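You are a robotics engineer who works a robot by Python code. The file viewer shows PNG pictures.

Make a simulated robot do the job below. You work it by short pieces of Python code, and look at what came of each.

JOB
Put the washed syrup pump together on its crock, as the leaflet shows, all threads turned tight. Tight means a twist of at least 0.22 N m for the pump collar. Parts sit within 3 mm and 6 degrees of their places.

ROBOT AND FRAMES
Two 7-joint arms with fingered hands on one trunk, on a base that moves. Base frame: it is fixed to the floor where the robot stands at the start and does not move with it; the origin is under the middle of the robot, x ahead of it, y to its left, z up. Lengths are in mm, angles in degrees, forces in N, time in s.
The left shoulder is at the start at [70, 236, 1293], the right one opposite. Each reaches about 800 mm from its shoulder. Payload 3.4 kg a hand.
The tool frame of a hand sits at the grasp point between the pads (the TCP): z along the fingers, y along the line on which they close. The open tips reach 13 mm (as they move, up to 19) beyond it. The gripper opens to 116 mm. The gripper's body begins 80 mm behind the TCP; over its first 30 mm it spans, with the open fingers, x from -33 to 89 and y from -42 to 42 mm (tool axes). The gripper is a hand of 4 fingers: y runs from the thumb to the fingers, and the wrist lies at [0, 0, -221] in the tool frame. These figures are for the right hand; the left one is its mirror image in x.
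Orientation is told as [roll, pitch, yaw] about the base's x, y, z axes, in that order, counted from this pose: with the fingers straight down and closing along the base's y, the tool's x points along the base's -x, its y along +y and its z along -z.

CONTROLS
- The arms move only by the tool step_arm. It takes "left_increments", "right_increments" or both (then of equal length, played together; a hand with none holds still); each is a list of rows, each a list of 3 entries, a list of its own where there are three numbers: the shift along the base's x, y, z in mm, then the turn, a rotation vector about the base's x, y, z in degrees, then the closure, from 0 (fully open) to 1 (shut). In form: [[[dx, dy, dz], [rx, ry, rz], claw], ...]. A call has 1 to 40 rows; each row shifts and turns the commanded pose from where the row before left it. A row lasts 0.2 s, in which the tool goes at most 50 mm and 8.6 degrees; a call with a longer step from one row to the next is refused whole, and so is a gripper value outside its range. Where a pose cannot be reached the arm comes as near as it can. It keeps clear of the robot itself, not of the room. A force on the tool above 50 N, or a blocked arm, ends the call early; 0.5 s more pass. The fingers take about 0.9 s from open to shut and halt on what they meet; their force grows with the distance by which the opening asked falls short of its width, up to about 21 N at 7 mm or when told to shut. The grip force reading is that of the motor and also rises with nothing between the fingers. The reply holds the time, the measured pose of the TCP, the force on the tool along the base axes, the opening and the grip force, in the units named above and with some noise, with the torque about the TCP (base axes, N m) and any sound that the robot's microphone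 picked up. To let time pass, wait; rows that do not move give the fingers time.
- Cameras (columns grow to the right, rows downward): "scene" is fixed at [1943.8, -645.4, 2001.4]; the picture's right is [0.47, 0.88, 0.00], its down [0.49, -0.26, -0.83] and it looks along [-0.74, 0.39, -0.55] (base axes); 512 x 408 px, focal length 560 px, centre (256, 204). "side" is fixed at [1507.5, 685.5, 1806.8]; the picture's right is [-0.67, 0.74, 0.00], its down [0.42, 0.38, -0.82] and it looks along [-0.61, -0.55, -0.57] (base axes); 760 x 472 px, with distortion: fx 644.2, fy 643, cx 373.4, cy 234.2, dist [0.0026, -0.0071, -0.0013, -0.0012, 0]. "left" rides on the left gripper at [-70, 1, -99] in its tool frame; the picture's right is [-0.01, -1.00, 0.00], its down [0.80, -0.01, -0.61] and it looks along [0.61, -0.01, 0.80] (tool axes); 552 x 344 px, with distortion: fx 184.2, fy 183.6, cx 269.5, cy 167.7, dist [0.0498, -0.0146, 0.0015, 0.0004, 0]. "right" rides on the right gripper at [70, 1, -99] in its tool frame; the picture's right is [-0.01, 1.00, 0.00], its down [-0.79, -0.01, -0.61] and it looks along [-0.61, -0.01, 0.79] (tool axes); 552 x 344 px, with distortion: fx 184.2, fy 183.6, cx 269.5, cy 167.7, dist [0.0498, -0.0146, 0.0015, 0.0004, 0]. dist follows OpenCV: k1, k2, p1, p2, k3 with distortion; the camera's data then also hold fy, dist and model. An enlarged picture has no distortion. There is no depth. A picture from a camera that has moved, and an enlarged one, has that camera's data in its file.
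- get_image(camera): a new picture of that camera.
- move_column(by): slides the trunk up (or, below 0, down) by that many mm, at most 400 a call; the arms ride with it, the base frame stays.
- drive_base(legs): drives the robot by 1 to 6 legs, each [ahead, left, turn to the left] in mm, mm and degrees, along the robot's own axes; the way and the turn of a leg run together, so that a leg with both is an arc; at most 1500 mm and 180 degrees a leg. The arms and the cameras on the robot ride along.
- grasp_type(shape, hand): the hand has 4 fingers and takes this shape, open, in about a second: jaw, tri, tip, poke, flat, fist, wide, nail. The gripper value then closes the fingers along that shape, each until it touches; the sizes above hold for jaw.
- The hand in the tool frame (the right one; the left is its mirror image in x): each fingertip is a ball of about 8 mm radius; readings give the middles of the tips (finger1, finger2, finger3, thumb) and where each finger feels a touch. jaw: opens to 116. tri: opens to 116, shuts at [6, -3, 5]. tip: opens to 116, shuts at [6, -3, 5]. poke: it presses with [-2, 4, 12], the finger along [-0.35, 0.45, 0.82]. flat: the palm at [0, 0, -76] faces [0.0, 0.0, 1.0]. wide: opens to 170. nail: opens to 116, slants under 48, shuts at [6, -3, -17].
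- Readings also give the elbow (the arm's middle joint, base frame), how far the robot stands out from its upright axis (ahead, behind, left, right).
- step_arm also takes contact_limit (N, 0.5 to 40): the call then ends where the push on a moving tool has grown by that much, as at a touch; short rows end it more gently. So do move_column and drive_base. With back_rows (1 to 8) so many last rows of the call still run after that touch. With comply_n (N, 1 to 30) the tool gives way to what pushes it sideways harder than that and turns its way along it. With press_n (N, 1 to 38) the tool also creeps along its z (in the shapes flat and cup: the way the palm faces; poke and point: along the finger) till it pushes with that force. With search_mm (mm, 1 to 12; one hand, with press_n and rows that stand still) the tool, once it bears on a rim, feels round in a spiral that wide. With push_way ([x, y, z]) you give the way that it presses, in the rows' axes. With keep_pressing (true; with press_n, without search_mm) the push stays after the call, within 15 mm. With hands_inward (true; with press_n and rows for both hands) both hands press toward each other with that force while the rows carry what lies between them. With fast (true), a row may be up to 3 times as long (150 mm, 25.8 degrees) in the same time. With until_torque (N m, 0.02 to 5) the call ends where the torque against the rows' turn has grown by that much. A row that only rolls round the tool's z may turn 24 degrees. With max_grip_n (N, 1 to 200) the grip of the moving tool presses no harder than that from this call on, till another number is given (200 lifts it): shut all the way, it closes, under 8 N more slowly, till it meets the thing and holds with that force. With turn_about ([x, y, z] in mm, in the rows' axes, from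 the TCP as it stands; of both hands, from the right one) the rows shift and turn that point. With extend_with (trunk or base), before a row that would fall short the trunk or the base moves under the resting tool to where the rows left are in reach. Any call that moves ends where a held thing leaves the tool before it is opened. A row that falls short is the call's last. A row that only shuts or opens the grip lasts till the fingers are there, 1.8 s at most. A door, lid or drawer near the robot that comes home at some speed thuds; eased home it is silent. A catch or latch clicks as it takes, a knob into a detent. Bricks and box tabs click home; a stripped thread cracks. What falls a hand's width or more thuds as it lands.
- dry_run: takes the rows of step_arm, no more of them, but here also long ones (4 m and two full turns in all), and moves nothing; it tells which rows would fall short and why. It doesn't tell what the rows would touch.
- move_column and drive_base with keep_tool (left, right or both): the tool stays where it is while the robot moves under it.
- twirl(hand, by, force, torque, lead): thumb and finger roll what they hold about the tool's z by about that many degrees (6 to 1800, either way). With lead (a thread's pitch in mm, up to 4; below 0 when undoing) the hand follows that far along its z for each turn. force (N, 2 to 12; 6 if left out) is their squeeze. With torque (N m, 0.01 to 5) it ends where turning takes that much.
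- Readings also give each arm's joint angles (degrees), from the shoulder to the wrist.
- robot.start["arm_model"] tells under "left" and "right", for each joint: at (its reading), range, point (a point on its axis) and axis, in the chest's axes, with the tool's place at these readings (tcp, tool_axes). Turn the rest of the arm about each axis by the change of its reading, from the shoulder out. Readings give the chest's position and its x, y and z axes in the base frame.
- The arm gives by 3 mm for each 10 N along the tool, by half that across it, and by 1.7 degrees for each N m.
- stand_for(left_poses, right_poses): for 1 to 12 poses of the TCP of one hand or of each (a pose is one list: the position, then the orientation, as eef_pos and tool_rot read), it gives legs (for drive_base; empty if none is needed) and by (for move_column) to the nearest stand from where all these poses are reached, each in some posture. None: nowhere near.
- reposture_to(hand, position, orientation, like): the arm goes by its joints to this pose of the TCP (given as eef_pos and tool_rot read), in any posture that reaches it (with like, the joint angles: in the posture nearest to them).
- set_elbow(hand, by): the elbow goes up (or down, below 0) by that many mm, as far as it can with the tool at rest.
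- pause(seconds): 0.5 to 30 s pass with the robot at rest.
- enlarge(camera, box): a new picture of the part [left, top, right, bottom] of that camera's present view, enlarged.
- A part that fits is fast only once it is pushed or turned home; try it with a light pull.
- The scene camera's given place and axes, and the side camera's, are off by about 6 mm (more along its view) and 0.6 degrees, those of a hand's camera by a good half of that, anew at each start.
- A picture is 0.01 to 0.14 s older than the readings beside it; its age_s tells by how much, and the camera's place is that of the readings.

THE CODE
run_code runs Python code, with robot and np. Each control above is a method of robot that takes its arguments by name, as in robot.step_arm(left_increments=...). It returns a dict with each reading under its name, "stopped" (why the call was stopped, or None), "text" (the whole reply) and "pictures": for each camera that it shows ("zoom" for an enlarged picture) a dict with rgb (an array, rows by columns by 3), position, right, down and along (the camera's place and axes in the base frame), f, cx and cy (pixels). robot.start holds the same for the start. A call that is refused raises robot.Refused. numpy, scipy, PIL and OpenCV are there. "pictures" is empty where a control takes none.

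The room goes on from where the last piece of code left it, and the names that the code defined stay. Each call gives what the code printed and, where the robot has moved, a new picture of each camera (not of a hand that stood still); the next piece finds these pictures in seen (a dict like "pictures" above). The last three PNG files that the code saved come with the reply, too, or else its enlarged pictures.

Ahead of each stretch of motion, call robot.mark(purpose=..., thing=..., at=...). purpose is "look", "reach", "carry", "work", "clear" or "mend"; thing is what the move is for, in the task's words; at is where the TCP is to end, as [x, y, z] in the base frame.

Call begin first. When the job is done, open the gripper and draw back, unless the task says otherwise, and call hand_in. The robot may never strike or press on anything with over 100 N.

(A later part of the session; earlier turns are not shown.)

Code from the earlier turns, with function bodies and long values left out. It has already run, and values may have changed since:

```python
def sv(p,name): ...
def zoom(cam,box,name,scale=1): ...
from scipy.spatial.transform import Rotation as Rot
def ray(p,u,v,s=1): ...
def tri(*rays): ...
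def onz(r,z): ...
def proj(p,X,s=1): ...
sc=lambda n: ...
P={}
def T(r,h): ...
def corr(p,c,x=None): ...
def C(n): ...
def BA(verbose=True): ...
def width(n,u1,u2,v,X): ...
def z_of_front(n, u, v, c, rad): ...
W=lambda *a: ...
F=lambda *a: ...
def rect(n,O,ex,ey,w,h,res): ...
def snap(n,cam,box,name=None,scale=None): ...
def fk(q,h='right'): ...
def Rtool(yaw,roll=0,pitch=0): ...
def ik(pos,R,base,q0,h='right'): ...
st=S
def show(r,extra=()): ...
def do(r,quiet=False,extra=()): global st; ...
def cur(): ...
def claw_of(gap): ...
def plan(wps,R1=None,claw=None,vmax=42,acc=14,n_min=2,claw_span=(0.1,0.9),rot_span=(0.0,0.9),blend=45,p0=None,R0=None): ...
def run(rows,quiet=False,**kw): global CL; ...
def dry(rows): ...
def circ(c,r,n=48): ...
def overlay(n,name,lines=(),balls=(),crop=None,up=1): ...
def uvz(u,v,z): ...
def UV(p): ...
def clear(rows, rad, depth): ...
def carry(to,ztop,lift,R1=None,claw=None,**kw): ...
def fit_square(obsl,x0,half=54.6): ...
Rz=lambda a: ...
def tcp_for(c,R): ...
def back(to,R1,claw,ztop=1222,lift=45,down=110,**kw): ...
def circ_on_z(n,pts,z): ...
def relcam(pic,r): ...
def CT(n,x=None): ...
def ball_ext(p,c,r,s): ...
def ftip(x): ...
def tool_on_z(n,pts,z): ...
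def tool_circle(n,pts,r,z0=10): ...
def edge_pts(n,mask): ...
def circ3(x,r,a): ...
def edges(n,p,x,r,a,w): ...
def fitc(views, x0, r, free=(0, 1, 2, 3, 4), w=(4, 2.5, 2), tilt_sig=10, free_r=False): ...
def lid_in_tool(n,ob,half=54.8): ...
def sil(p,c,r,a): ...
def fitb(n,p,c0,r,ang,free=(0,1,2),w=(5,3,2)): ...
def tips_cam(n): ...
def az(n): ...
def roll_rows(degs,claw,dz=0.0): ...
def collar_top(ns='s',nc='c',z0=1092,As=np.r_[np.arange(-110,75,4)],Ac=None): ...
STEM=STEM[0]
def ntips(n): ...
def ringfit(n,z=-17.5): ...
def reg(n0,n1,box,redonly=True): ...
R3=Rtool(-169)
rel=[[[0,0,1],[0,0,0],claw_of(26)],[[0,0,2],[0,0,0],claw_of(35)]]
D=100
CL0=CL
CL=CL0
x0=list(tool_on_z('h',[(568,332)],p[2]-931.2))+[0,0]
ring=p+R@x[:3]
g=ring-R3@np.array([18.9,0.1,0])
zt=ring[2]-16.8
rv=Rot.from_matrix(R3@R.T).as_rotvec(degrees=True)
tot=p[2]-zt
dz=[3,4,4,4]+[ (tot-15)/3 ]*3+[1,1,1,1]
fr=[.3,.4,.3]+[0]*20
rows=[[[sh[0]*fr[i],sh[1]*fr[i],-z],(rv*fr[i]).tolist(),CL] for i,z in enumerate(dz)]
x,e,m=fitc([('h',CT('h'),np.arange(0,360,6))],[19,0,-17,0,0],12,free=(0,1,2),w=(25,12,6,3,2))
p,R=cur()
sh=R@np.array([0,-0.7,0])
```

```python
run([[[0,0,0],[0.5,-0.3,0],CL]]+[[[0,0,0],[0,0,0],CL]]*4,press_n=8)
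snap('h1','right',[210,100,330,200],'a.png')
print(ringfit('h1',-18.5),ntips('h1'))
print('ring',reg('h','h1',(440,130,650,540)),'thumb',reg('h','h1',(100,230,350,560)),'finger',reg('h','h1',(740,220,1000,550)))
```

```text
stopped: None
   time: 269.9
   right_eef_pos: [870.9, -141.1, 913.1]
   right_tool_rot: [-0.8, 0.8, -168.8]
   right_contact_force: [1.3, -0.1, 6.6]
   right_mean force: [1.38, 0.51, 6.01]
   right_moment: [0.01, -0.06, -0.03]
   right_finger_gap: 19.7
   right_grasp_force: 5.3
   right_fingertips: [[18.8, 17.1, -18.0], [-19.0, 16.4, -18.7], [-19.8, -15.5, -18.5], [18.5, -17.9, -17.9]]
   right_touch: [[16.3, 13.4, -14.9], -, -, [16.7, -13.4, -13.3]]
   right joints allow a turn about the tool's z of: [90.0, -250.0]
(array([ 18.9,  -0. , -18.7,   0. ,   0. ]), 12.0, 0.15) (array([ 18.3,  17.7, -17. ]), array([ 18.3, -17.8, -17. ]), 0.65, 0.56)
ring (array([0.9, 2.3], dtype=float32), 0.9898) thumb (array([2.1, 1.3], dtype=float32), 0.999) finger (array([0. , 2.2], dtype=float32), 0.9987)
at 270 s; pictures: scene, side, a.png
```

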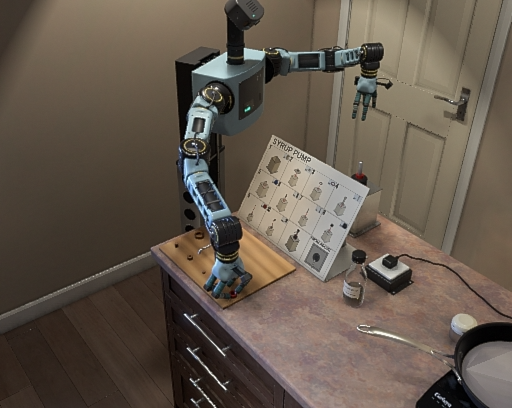

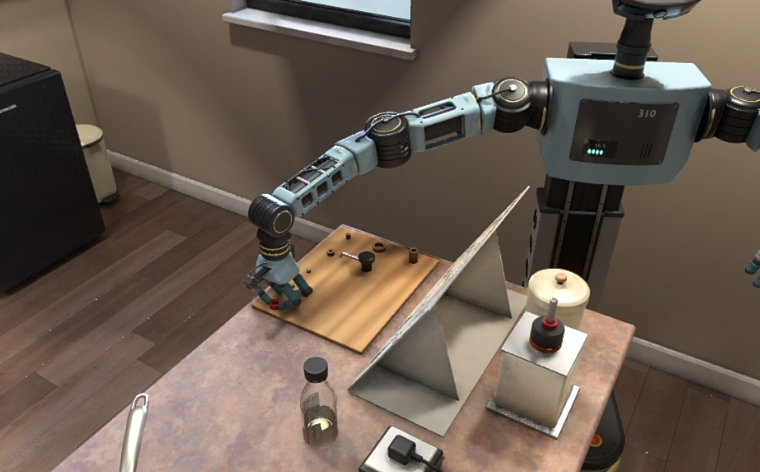

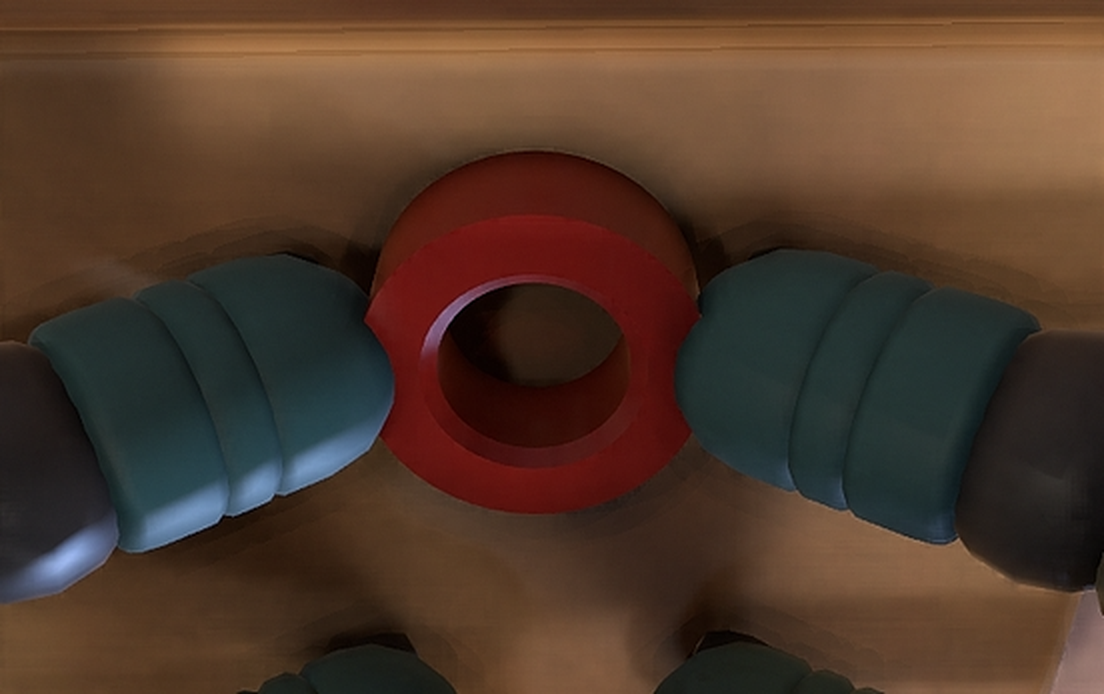

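```python
R4=Rtool(-100)
tr=np.array([STEM[0],STEM[1],STEM[2]+7])-R4@np.array([18.6,0,-8.4]); print(tr)
robot.mark(purpose='carry',thing='second red ring',at=[float(tr[0]),float(tr[1]),1089.])
run([[[0,0,z],[0,0,0],CL] for z in (3,5,4)])
snap('h','right',[210,100,330,200]); print(ringfit('h',-18.5),ntips('h'))
do(robot.pause(seconds=1.0))
snap('h1','right',[210,100,330,200],'a.png')
print(ringfit('h1',-18.5),ntips('h1'))
print('ring',reg('h','h1',(440,130,650,540)),'thumb',reg('h','h1',(100,230,350,560)),'finger',reg('h','h1',(740,220,1000,550)))
```

```text
[ 738.3  365.1 1141.4]
stopped: None
   time: 270.9
   right_eef_pos: [871.3, -141.6, 921.4]
   right_tool_rot: [-0.8, 0.6, -168.9]
   right_contact_force: [0.5, -0.5, -0.4]
   right_moment: [0.03, 0.01, 0.02]
   right_finger_gap: 19.0
   right_grasp_force: 4.8
   right_fingertips: [[19.2, 17.4, -18.0], [-19.0, 16.4, -18.7], [-19.8, -15.5, -18.5], [18.5, -17.9, -17.9]]
   right_touch: [[19.5, 11.3, -17.6], -, -, [17.8, -12.2, -17.7]]
   right joints allow a turn about the tool's z of: [90.0, -250.0]
(array([ 18.9,   0.1, -18.2,   0. ,   0. ]), 12.0, 0.18) (array([ 18.7,  17.9, -17. ]), array([ 18.5, -17.7, -17. ]), 0.46, 0.5)
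stopped: None
   time: 271.9
   right_eef_pos: [871.5, -141.6, 921.2]
   right_tool_rot: [-0.8, 0.5, -168.9]
   right_contact_force: [0.4, 0.0, 0.8]
   right_mean force: [-0.01, -0.33, 0.1]
   right_moment: [-0.02, -0.01, 0.03]
   right_finger_gap: 19.0
   right_grasp_force: 5.1
   right_fingertips: [[19.2, 17.4, -18.0], [-19.0, 16.4, -18.7], [-19.8, -15.5, -18.5], [18.5, -17.9, -17.9]]
   right_touch: [[18.5, 11.4, -18.0], -, -, [18.1, -11.8, -18.2]]
(array([ 18.9,   0.1, -18.2,   0. ,   0. ]), 12.0, 0.18) (array([ 18.7,  17.9, -17. ]), array([ 18.5, -17.7, -17. ]), 0.49, 0.45)
ring (array([-0., -0.], dtype=float32), 0.9987) thumb (array([ 0.1, -0. ], dtype=float32), 0.9994) finger (array([-0., -0.], dtype=float32), 0.9992)
at 272 s; pictures: scene, right, side, a.png
```

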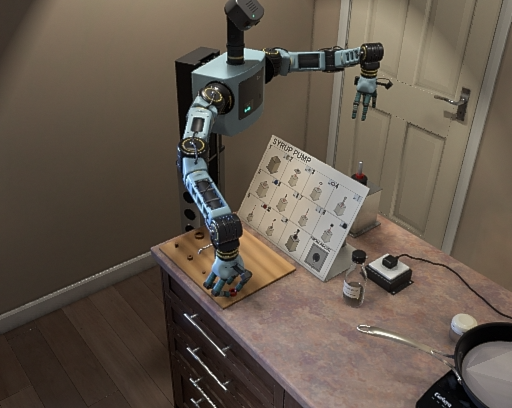

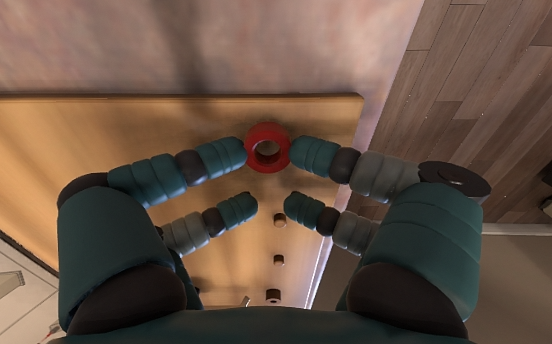

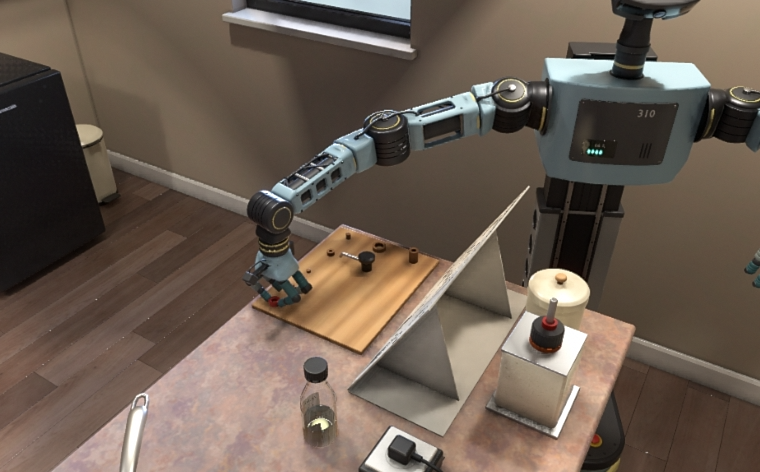

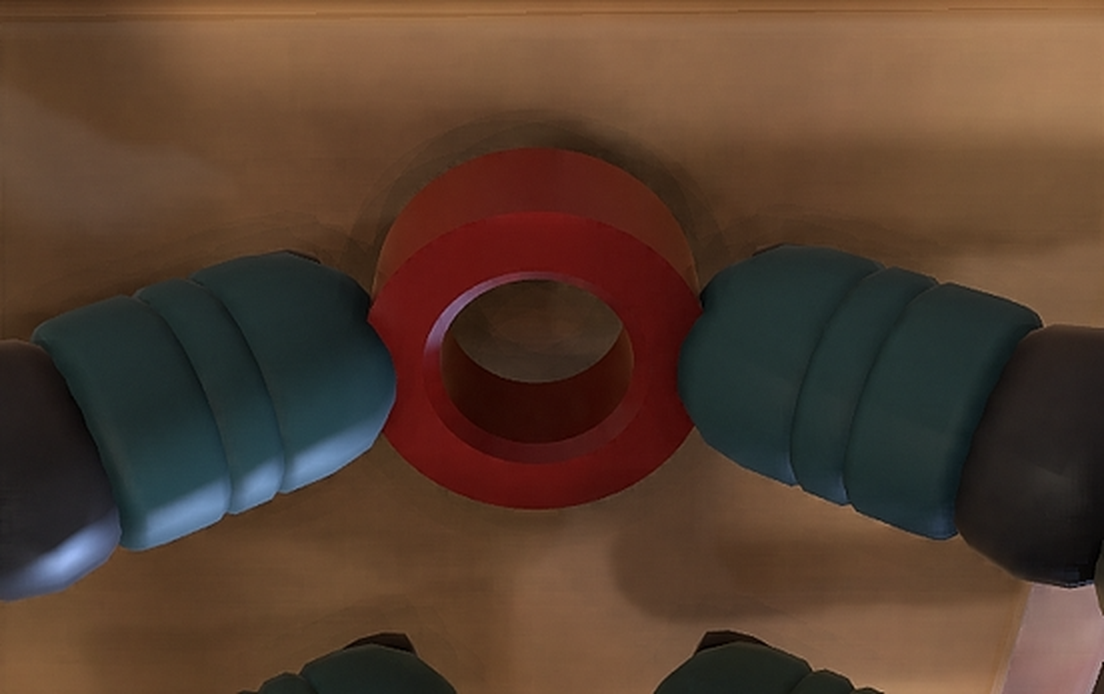

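```python
do(robot.move_column(by=100))
if not st['stopped']:
    tr=np.array([STEM[0],STEM[1],STEM[2]+7.5])-R4@np.array([18.9,0.1,-8.3])
    rows=carry(tr,1208,60,R4,vmax=40,acc=10); d=robot.dry_run(right_increments=rows); print(len(rows),d['text'],clear(rows,76,-8))
    if 'every row is in reach' in d['text'] and clear(rows,76,-8)>15:
        run(rows); print(st['right_joint angles'],st['right_elbow'])
        snap('h','right',[210,100,330,200],'a.png'); snap('s','side',[525,270,585,330],'b.png'); snap('c','scene',[345,140,380,180],'c.png')
```

```text
stopped: None
   time: 273.8
   right_eef_pos: [871.9, -141.0, 1021.4]
   right_tool_rot: [-0.8, 0.5, -168.9]
   right_contact_force: [0.8, -0.2, 0.0]
   right_moment: [0.0, 0.0, 0.0]
   right_finger_gap: 19.0
   right_grasp_force: 5.3
   right_fingertips: [[19.2, 17.4, -18.0], [-19.0, 16.4, -18.7], [-19.8, -15.5, -18.5], [18.5, -17.9, -17.9]]
   right_touch: [[19.6, 12.5, -17.6], -, -, [18.2, -11.8, -18.0]]
20 every row is in reach
right fingertips at the last pose, as now bent (base frame): [[758.0, 380.0, 1160.0], [750.0, 342.0, 1161.0], [719.0, 348.0, 1160.0], [723.0, 386.0, 1160.0]] 35.6
stopped: None
   time: 279.1
   right_eef_pos: [739.0, 362.8, 1142.3]
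   right_tool_rot: [0.0, 0.3, -99.9]
   right_contact_force: [0.0, 0.2, -0.4]
   right_moment: [0.02, -0.02, 0.0]
   right_finger_gap: 19.6
   right_grasp_force: 5.1
   right_fingertips: [[18.8, 17.6, -17.9], [-19.0, 16.4, -18.7], [-19.8, -15.5, -18.5], [18.6, -18.2, -17.6]]
   right_touch: [[18.8, 11.3, -18.1], -, -, [17.9, -11.5, -17.3]]
   right joints allow a turn about the tool's z of: [90.0, -250.0]
[81.8, 30.7, -72.0, 68.5, 78.2, -99.8, 81.0] [614.3, 85.8, 1317.8]
at 279 s; pictures: scene, right, left, side, a.png, b.png, c.png
```

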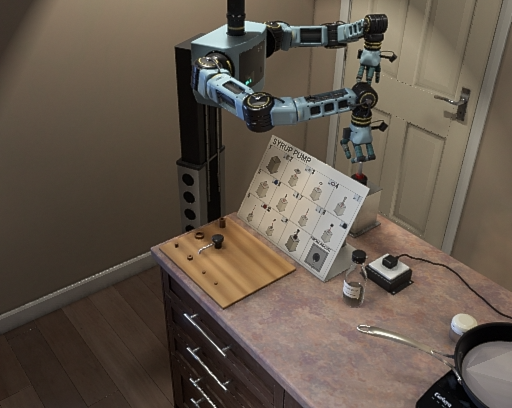

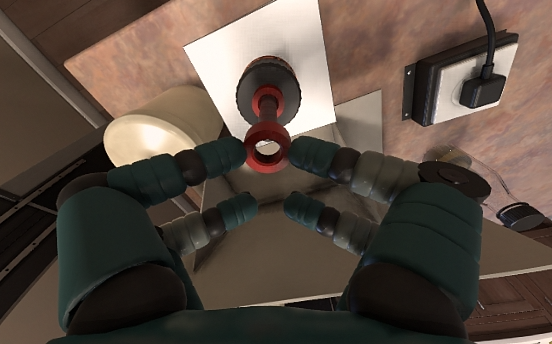

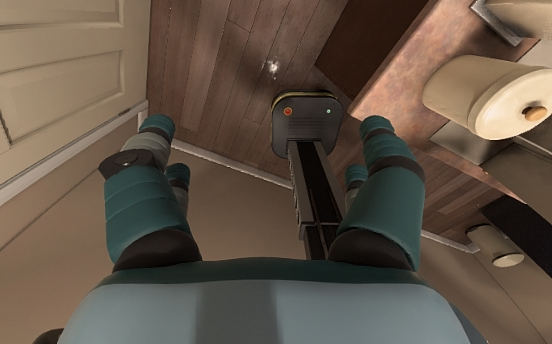

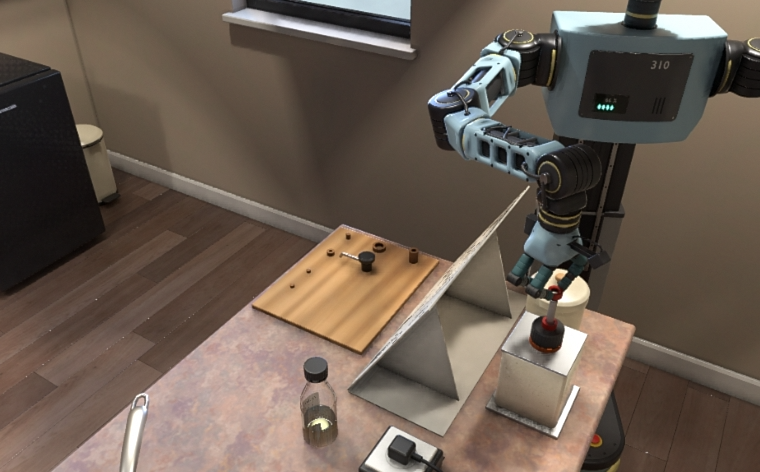

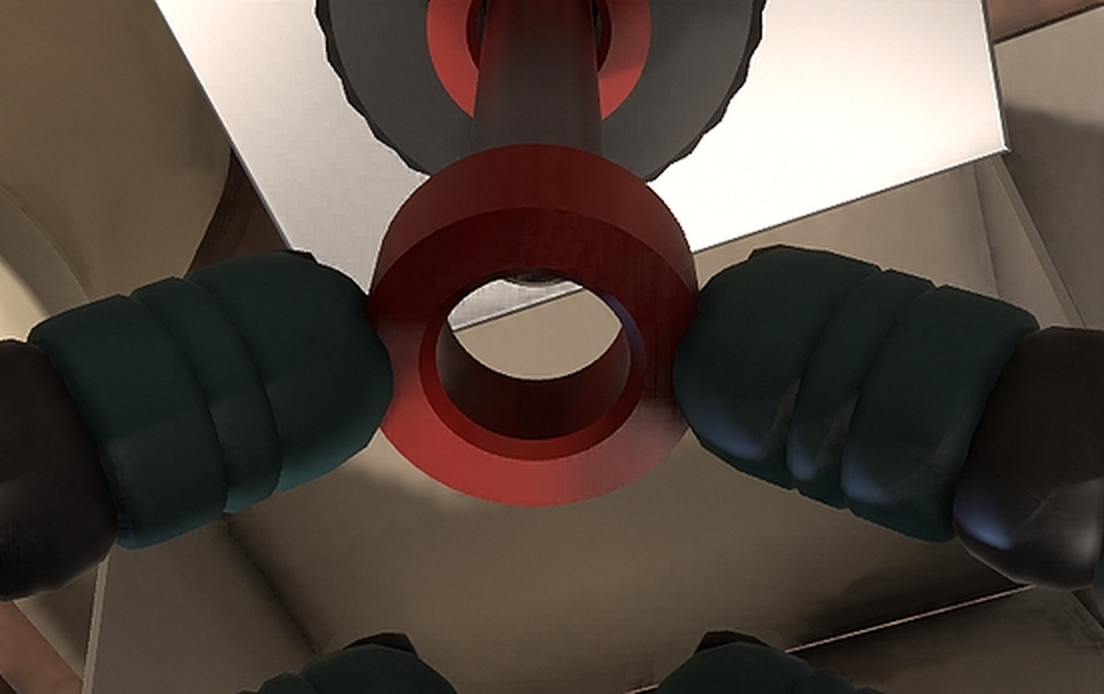

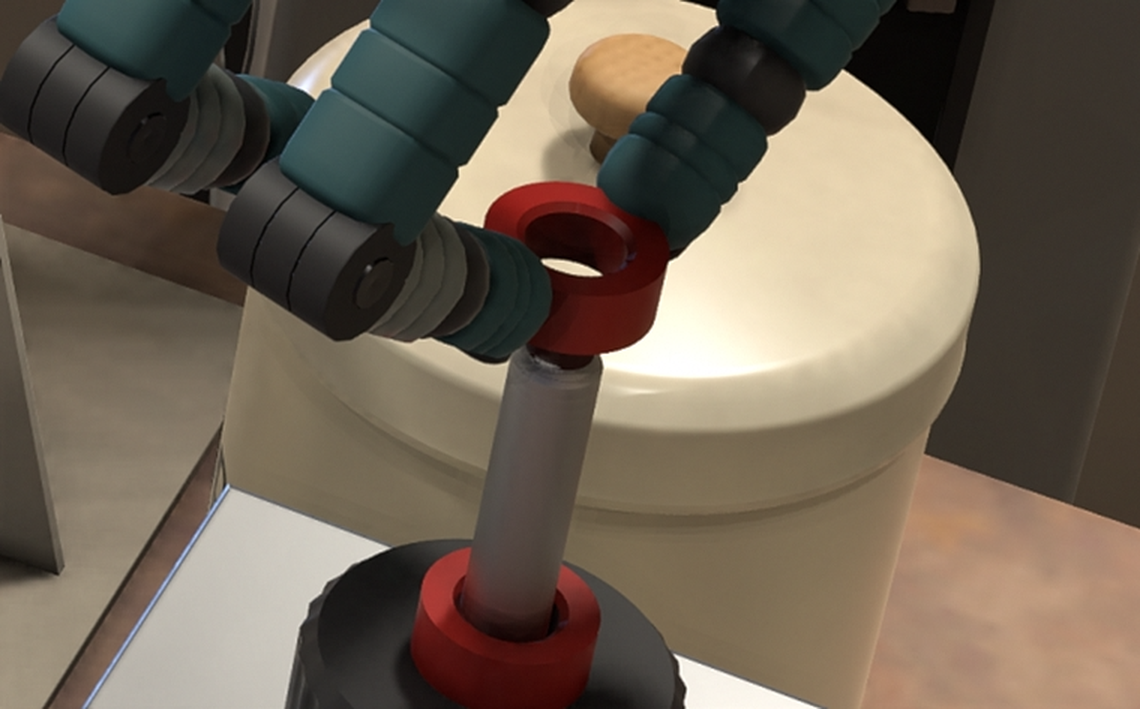

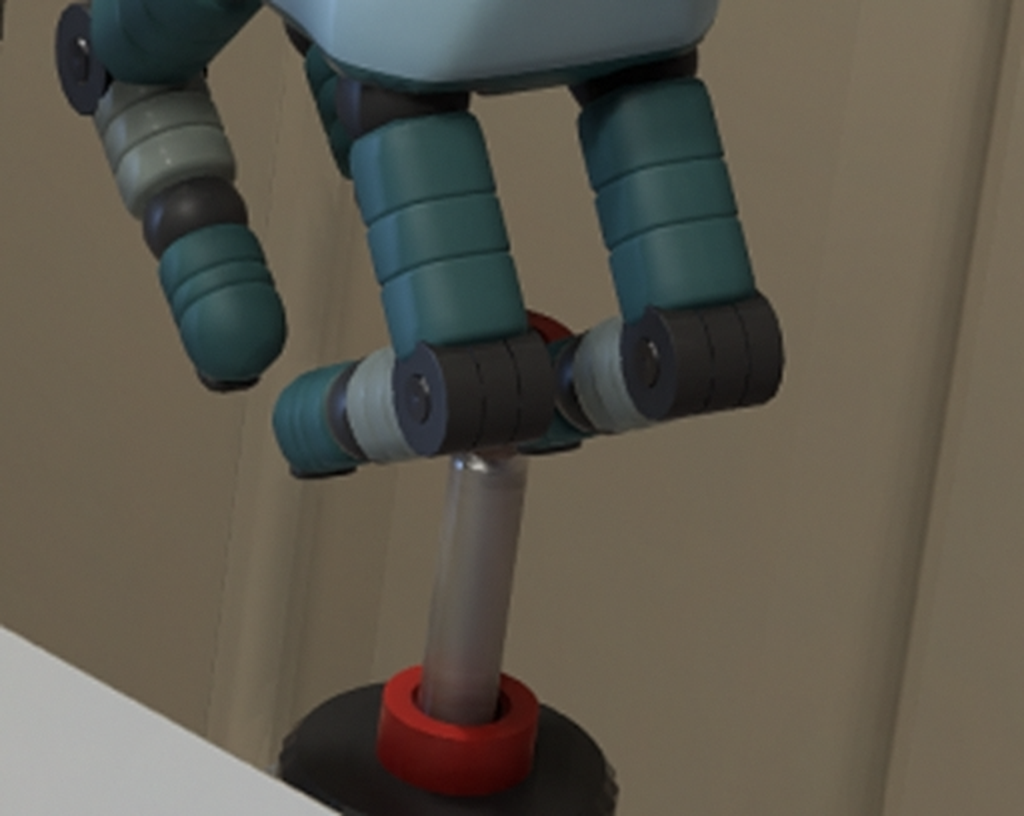

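```python
p,R=cur()
xr,e,m=ringfit('h',-18.2); print('ring tool',xr,m)
w=p+R@xr[:3]; print('ring by hand',w)
xw,e,m=fitc([('s',C('s'),az('s')+np.r_[np.arange(10,100,5),np.arange(-200,-110,5)])],[w[0],w[1],w[2],0,0],12,free=(0,1),w=(8,4,2)); print('ring side',xw,m,'stem',STEM)
print('offset tool (side)',R.T@np.r_[STEM[:2]-xw[:2],0], 'by pose',R.T@np.r_[STEM[:2]-w[:2],0])
zt=p[2]-STEM[2]
print(tool_on_z('h',[(540,285)],zt+2), tool_on_z('h',[(472,145),],zt+10), tool_on_z('h',[(604,150)],zt+10))
```

```text
ring tool [ 19.   -0.1 -18.    0.    0. ] 0.15
ring by hand [ 742.1  381.5 1160.4]
ring side [ 740.6  382.5 1160.4    0.     0. ] 0.18 stem [ 741.6  383.4 1142.8]
offset tool (side) [1.1 0.8 0. ] by pose [ 1.8 -0.9  0. ]
[14.5  0.1  1.5] [23.3 -5.4  9.5] [22.8  5.6  9.5]
at 279 s; pictures: none, as the robot has not moved
```

```python
sh=R@np.array([1.2,0.2,0])
dz=[1,2,3,3,3,3,4,5,5,5,5,4,3,3,2,2,1.5,1.5]
print(p[2]-sum(dz))
fr=[.5,.4,.1]+[0]*30
rows=[[[sh[0]*fr[i],sh[1]*fr[i],-z],[0,0,0],CL] for i,z in enumerate(dz)]
run(rows,contact_limit=2.0)
snap('h','right',[200,90,340,260],'a.png'); snap('s','side',[515,295,585,360],'b.png'); snap('c','scene',[345,150,380,190],'c.png')
```

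```text
1086.3
stopped: stopped in row 18 (right hand): the force on the tool changed by as much as was asked; the commanded pose now lies on the row's line, as far along as the tool got
   time: 283.4
   right_eef_pos: [738.9, 364.6, 1088.5]
   right_tool_rot: [0.0, 0.3, -99.9]
   right_contact_force: [-0.3, -0.3, 0.8]
   right_moment: [0.04, 0.0, -0.01]
   right_finger_gap: 19.5
   right_grasp_force: 5.1
   right_fingertips: [[18.8, 17.6, -17.9], [-19.0, 16.4, -18.7], [-19.8, -15.5, -18.5], [18.8, -18.8, -18.3]]
   right_touch: [[19.4, 11.3, -18.0], -, -, [18.6, -12.7, -18.2]]
   right joints allow a turn about the tool's z of: [90.0, -250.0]
   stopped in row 18 (right hand): the force on the tool changed by as much as was asked; the commanded pose now lies on the row's line, as far along as the tool got
at 283 s; pictures: scene, right, side, a.png, b.png, c.png
```

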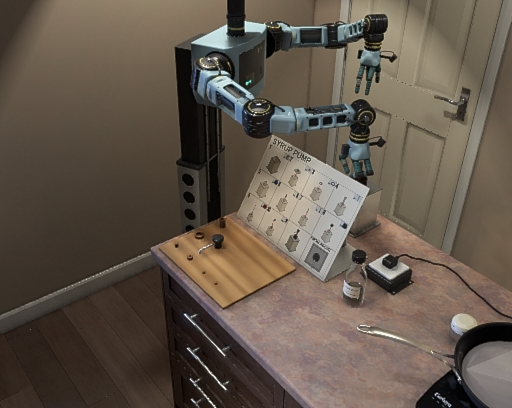

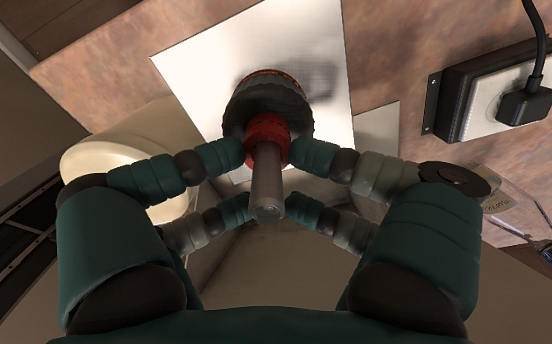

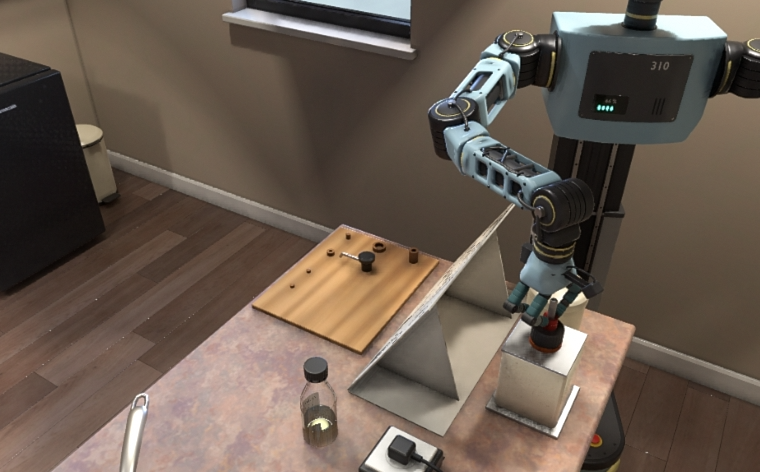

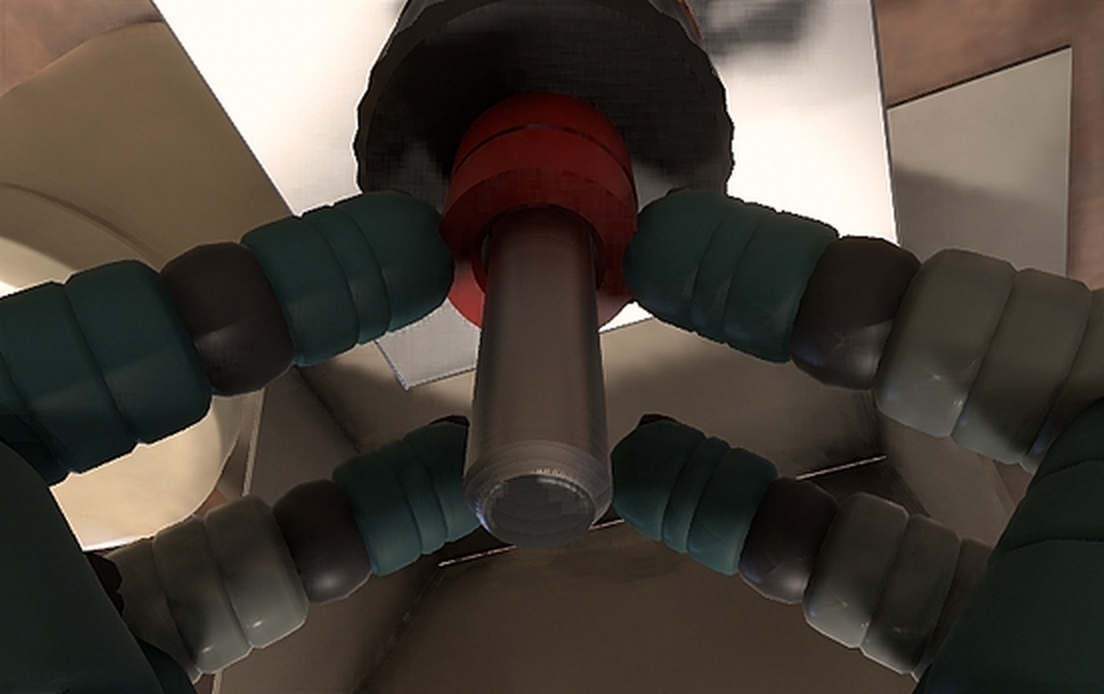

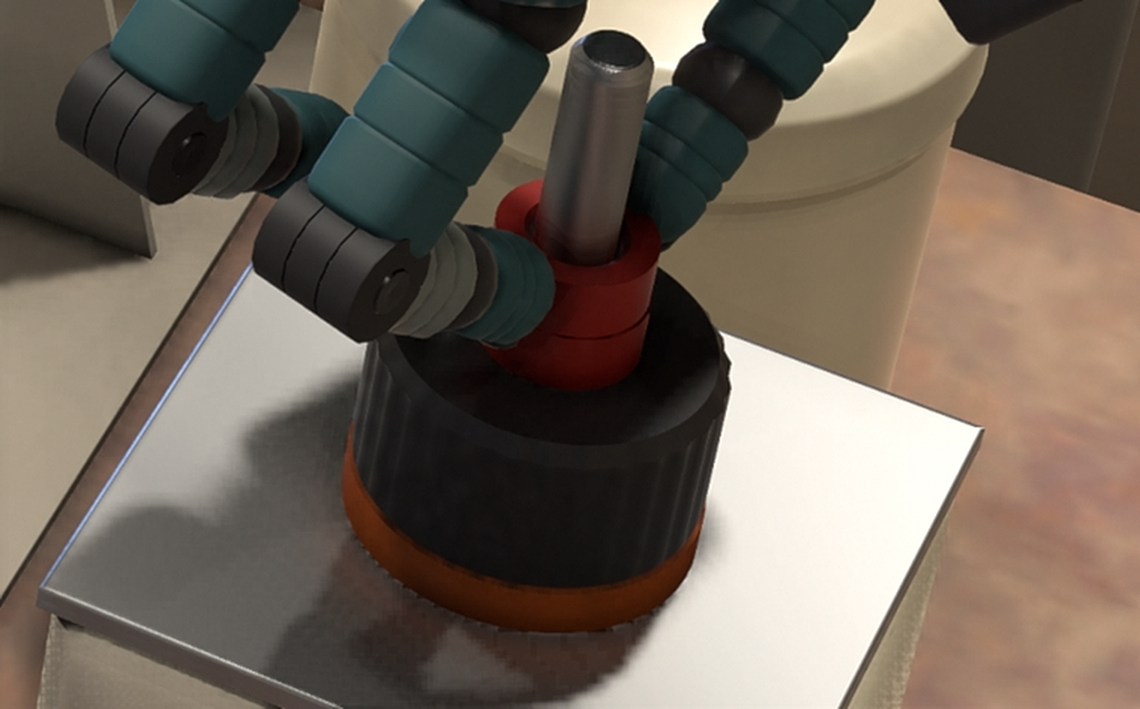

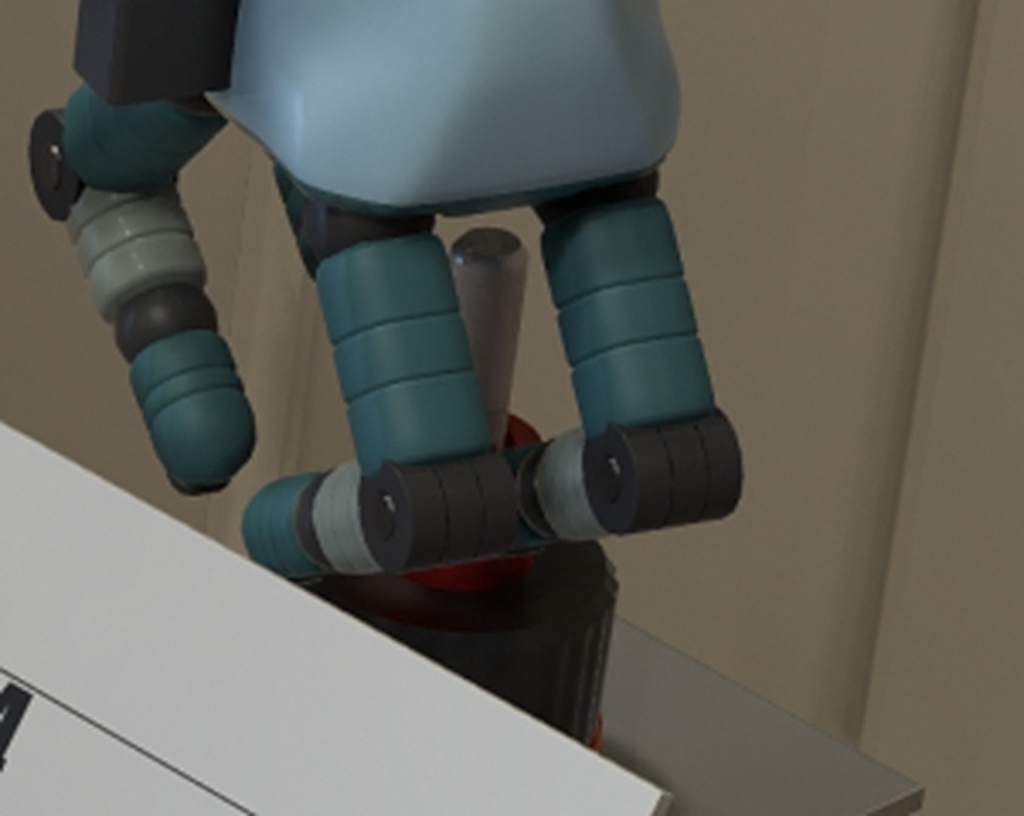

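```python
snap('l1','scene',[275,205,345,280],'a.png'); snap('sh','side',[335,238,385,280],'b.png'); snap('ch','scene',[192,228,232,262],'c.png')
```

```text
at 283 s; pictures: a.png, b.png, c.png
```

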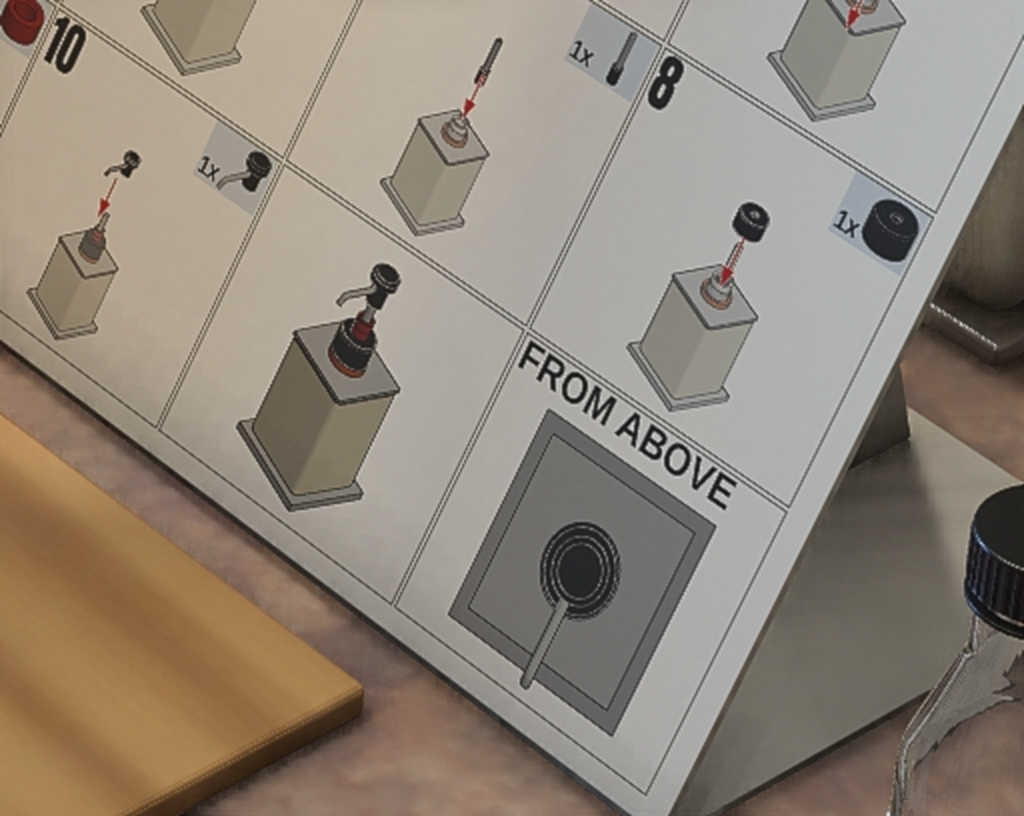

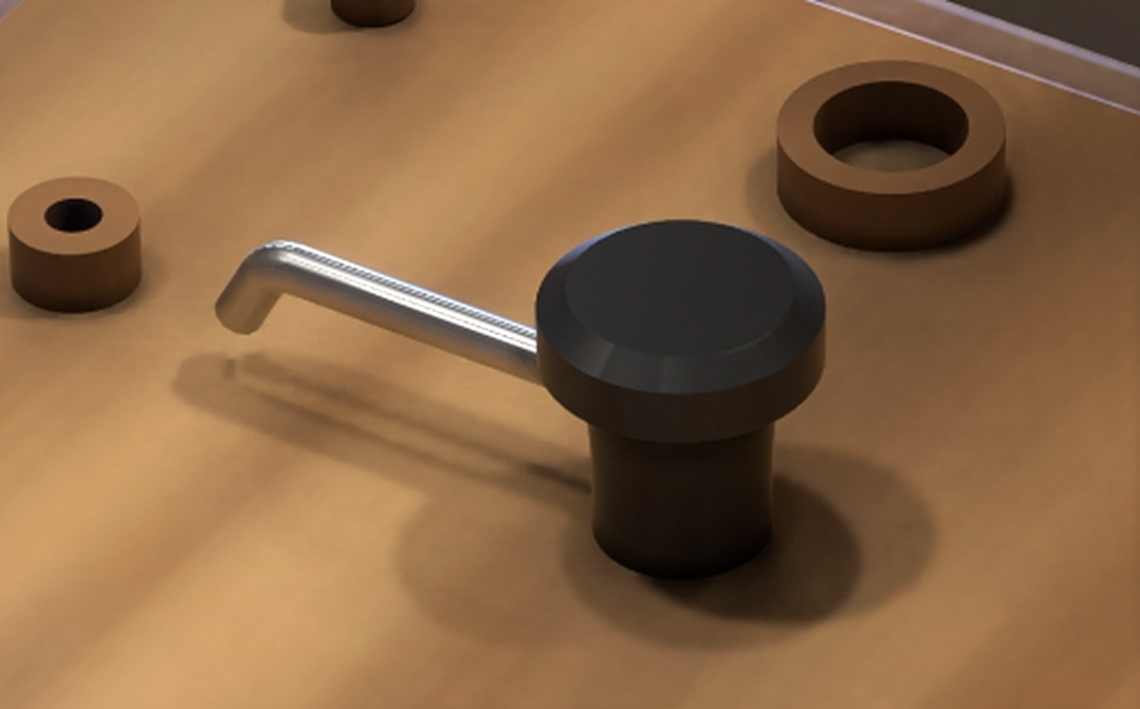

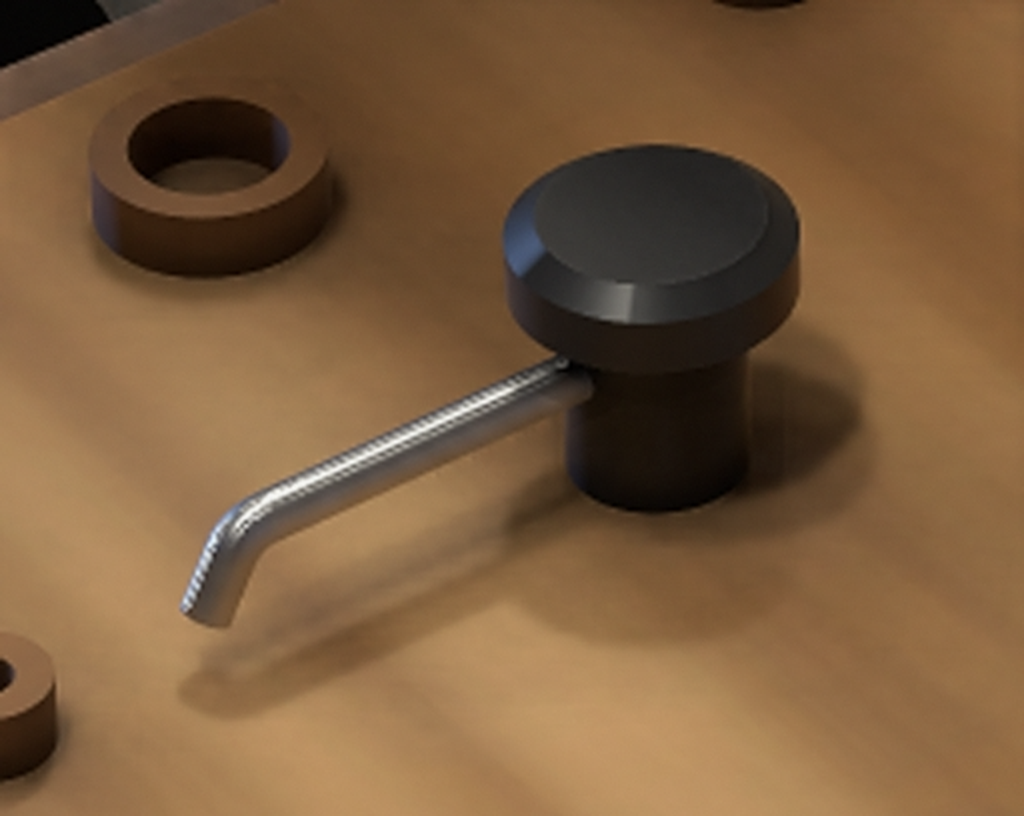

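```python
def azp(n,q):
    d=C(n)['position']-q; return np.degrees(np.arctan2(d[1],d[0]))
H=P['head_top']; a_s,a_c=azp('sh',H),azp('ch',H)
t0_=tri(ray(C('sh'),681,288,1.5),ray(C('ch'),652,213,2)); print(t0_)
xt,rt,m=fitc([('sh',C('sh'),a_s+np.arange(-180,180,6)),('ch',C('ch'),a_c+np.arange(-180,180,6))],list(t0_[0])+[0,0],15,free=(0,1,2),w=(4,3,2),free_r=True); print('top',xt,rt,m)
x1,r1,m=fitc([('sh',C('sh'),a_s+np.arange(-110,110,5)),('ch',C('ch'),a_c+np.arange(-110,110,5))],[xt[0],xt[1],xt[2]-3,0,0],19,free=(2,),w=(5,3,2),free_r=True); print('chamfer low',x1,r1,m)
x2,r2,m=fitc([('sh',C('sh'),a_s+np.arange(-85,85,5)),('ch',C('ch'),a_c+np.arange(-85,85,5))],[xt[0],xt[1],xt[2]-11,0,0],r1,free=(2,),w=(6,3,2)); print('cap low',x2,r2,m)
x3,r3,m=fitc([('sh',C('sh'),a_s+np.arange(-85,85,5)),('ch',C('ch'),a_c+np.arange(-85,85,5))],[xt[0],xt[1],923,0,0],12,free=(2,),w=(10,5,2),free_r=True); print('neck low',x3,r3,m)
bend=tri(ray(C('sh'),275,262,1.5),ray(C('ch'),245,521,2)); tip=tri(ray(C('sh'),236,318,1.5),ray(C('ch'),205,614,2)); print(bend,tip)
for q in (bend[0],tip[0]): print(np.degrees(np.arctan2(*(q-xt[:3])[1::-1])))
A_=np.linspace(0,6.3,60)
overlay('sh','a.png',[circ3(xt,rt,A_),circ3(x1,r1,A_),circ3(x2,r2,A_),circ3(x3,r3,A_)])
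HEAD=xt[:3].copy()
# the crock's own yaw from the lid's corners
snap('s2','side',[490,295,610,385],'b.png')
```

```text
(array([669.4, -81.1, 960.4]), [np.float64(0.03621986849866602), np.float64(0.03621986849867732)])
top [669.4 -81.2 960.3   0.    0. ] 15.02 0.2
chamfer low [669.4 -81.2 957.3   0.    0. ] 18.97 0.22
cap low [669.4 -81.2 949.3   0.    0. ] 18.97 0.25
neck low [669.4 -81.2 921.2   0.    0. ] 11.9 0.26
(array([ 681.5, -143.4,  940.9]), [np.float64(0.26157710732707984), np.float64(0.2615771073272283)]) (array([ 682.8, -149.9,  929.1]), [np.float64(0.3439272680596992), np.float64(0.3439272680596255)])
-78.91598753220688
-78.9467743143018
at 283 s; pictures: a.png, b.png
```

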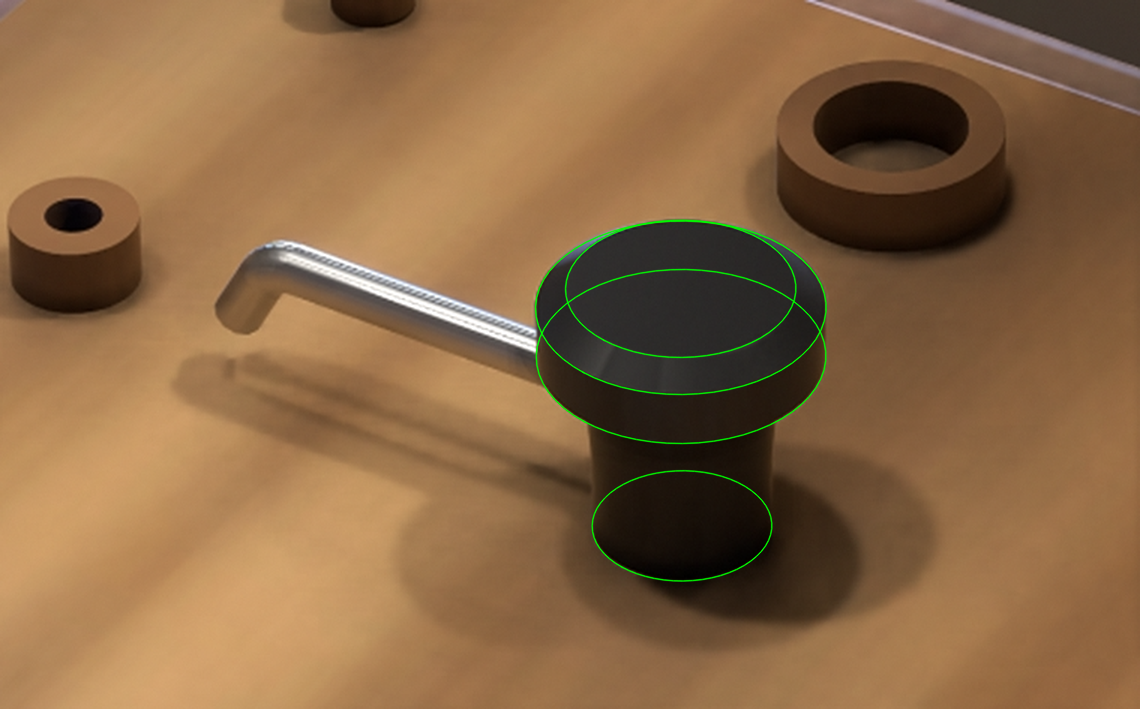

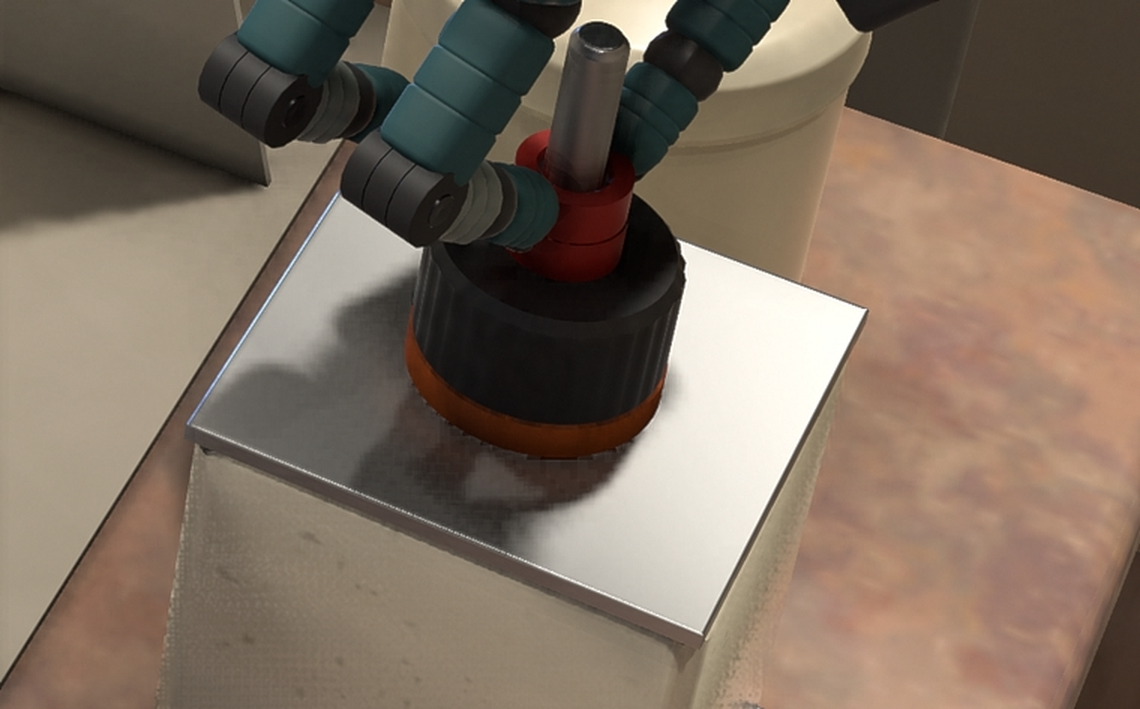

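```python
cs=[onz(ray(C('s2'),u,v,1.5),1052) for u,v in ((188,423),(702,637),(867,309))]
print(cs, np.degrees(np.arctan2(*(cs[1]-cs[2])[1::-1])), np.degrees(np.arctan2(*(cs[1]-cs[0])[1::-1]))-90)
R5=Rtool(11)
g=np.array([HEAD[0],HEAD[1],935.]); t=g+[0,0,27]
rel=[[[0,0,0.5],[0,0,0],claw_of(26)],[[0,0,2],[0,0,0],claw_of(35)]]
CL0=CL; CL=claw_of(35)
rows=rel+back(t-[0,0,2.5],R5,claw_of(42),ztop=1208,down=120,rot_span=(0.12,0.9),claw_span=(0.3,0.7)); CL=CL0
d=robot.dry_run(right_increments=rows); print(len(rows),d['text'],clear(rows,78,-8))
if 'every row is in reach' in d['text'] and clear(rows,78,-8)>15:
    robot.mark(purpose='reach',thing='pump head',at=[float(x) for x in g])
    run(rows,max_grip_n=6); print(st['right_joint angles'],st['right_elbow'])
    snap('h','right',[130,60,370,230],'a.png'); snap('s','side',[335,225,395,285],'b.png'); snap('s2','side',[515,285,595,365],'c.png')
```

```text
[array([ 804.5,  339. , 1052. ]), array([ 787.2,  447.2, 1052. ]), array([ 678.7,  428.6, 1052. ])] 9.72682429778675 9.063678316824564
22 every row is in reach
right fingertips at the last pose, as now bent (base frame): [[646.0, -68.0, 980.0], [684.0, -62.0, 981.0], [690.0, -92.0, 981.0], [653.0, -102.0, 979.0]] 31.2
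stopped: None
   time: 289.3
   right_eef_pos: [668.7, -82.3, 963.0]
   right_tool_rot: [0.3, -0.2, 11.1]
   right_contact_force: [0.6, -0.3, 1.3]
   right_moment: [0.0, 0.0, -0.02]
   right_finger_gap: 41.4
   right_grasp_force: 0.1
   right_fingertips: [[18.6, 26.5, -15.0], [-18.7, 26.5, -16.0], [-18.9, -27.0, -15.1], [19.6, -25.6, -15.0]]
   right joints allow a turn about the tool's z of: [230.0, -110.0]
[65.6, 107.9, -100.9, 109.7, 85.4, -55.0, -63.2] [451.2, -213.8, 1359.9]
at 289 s; pictures: scene, right, side, a.png, b.png, c.png
```

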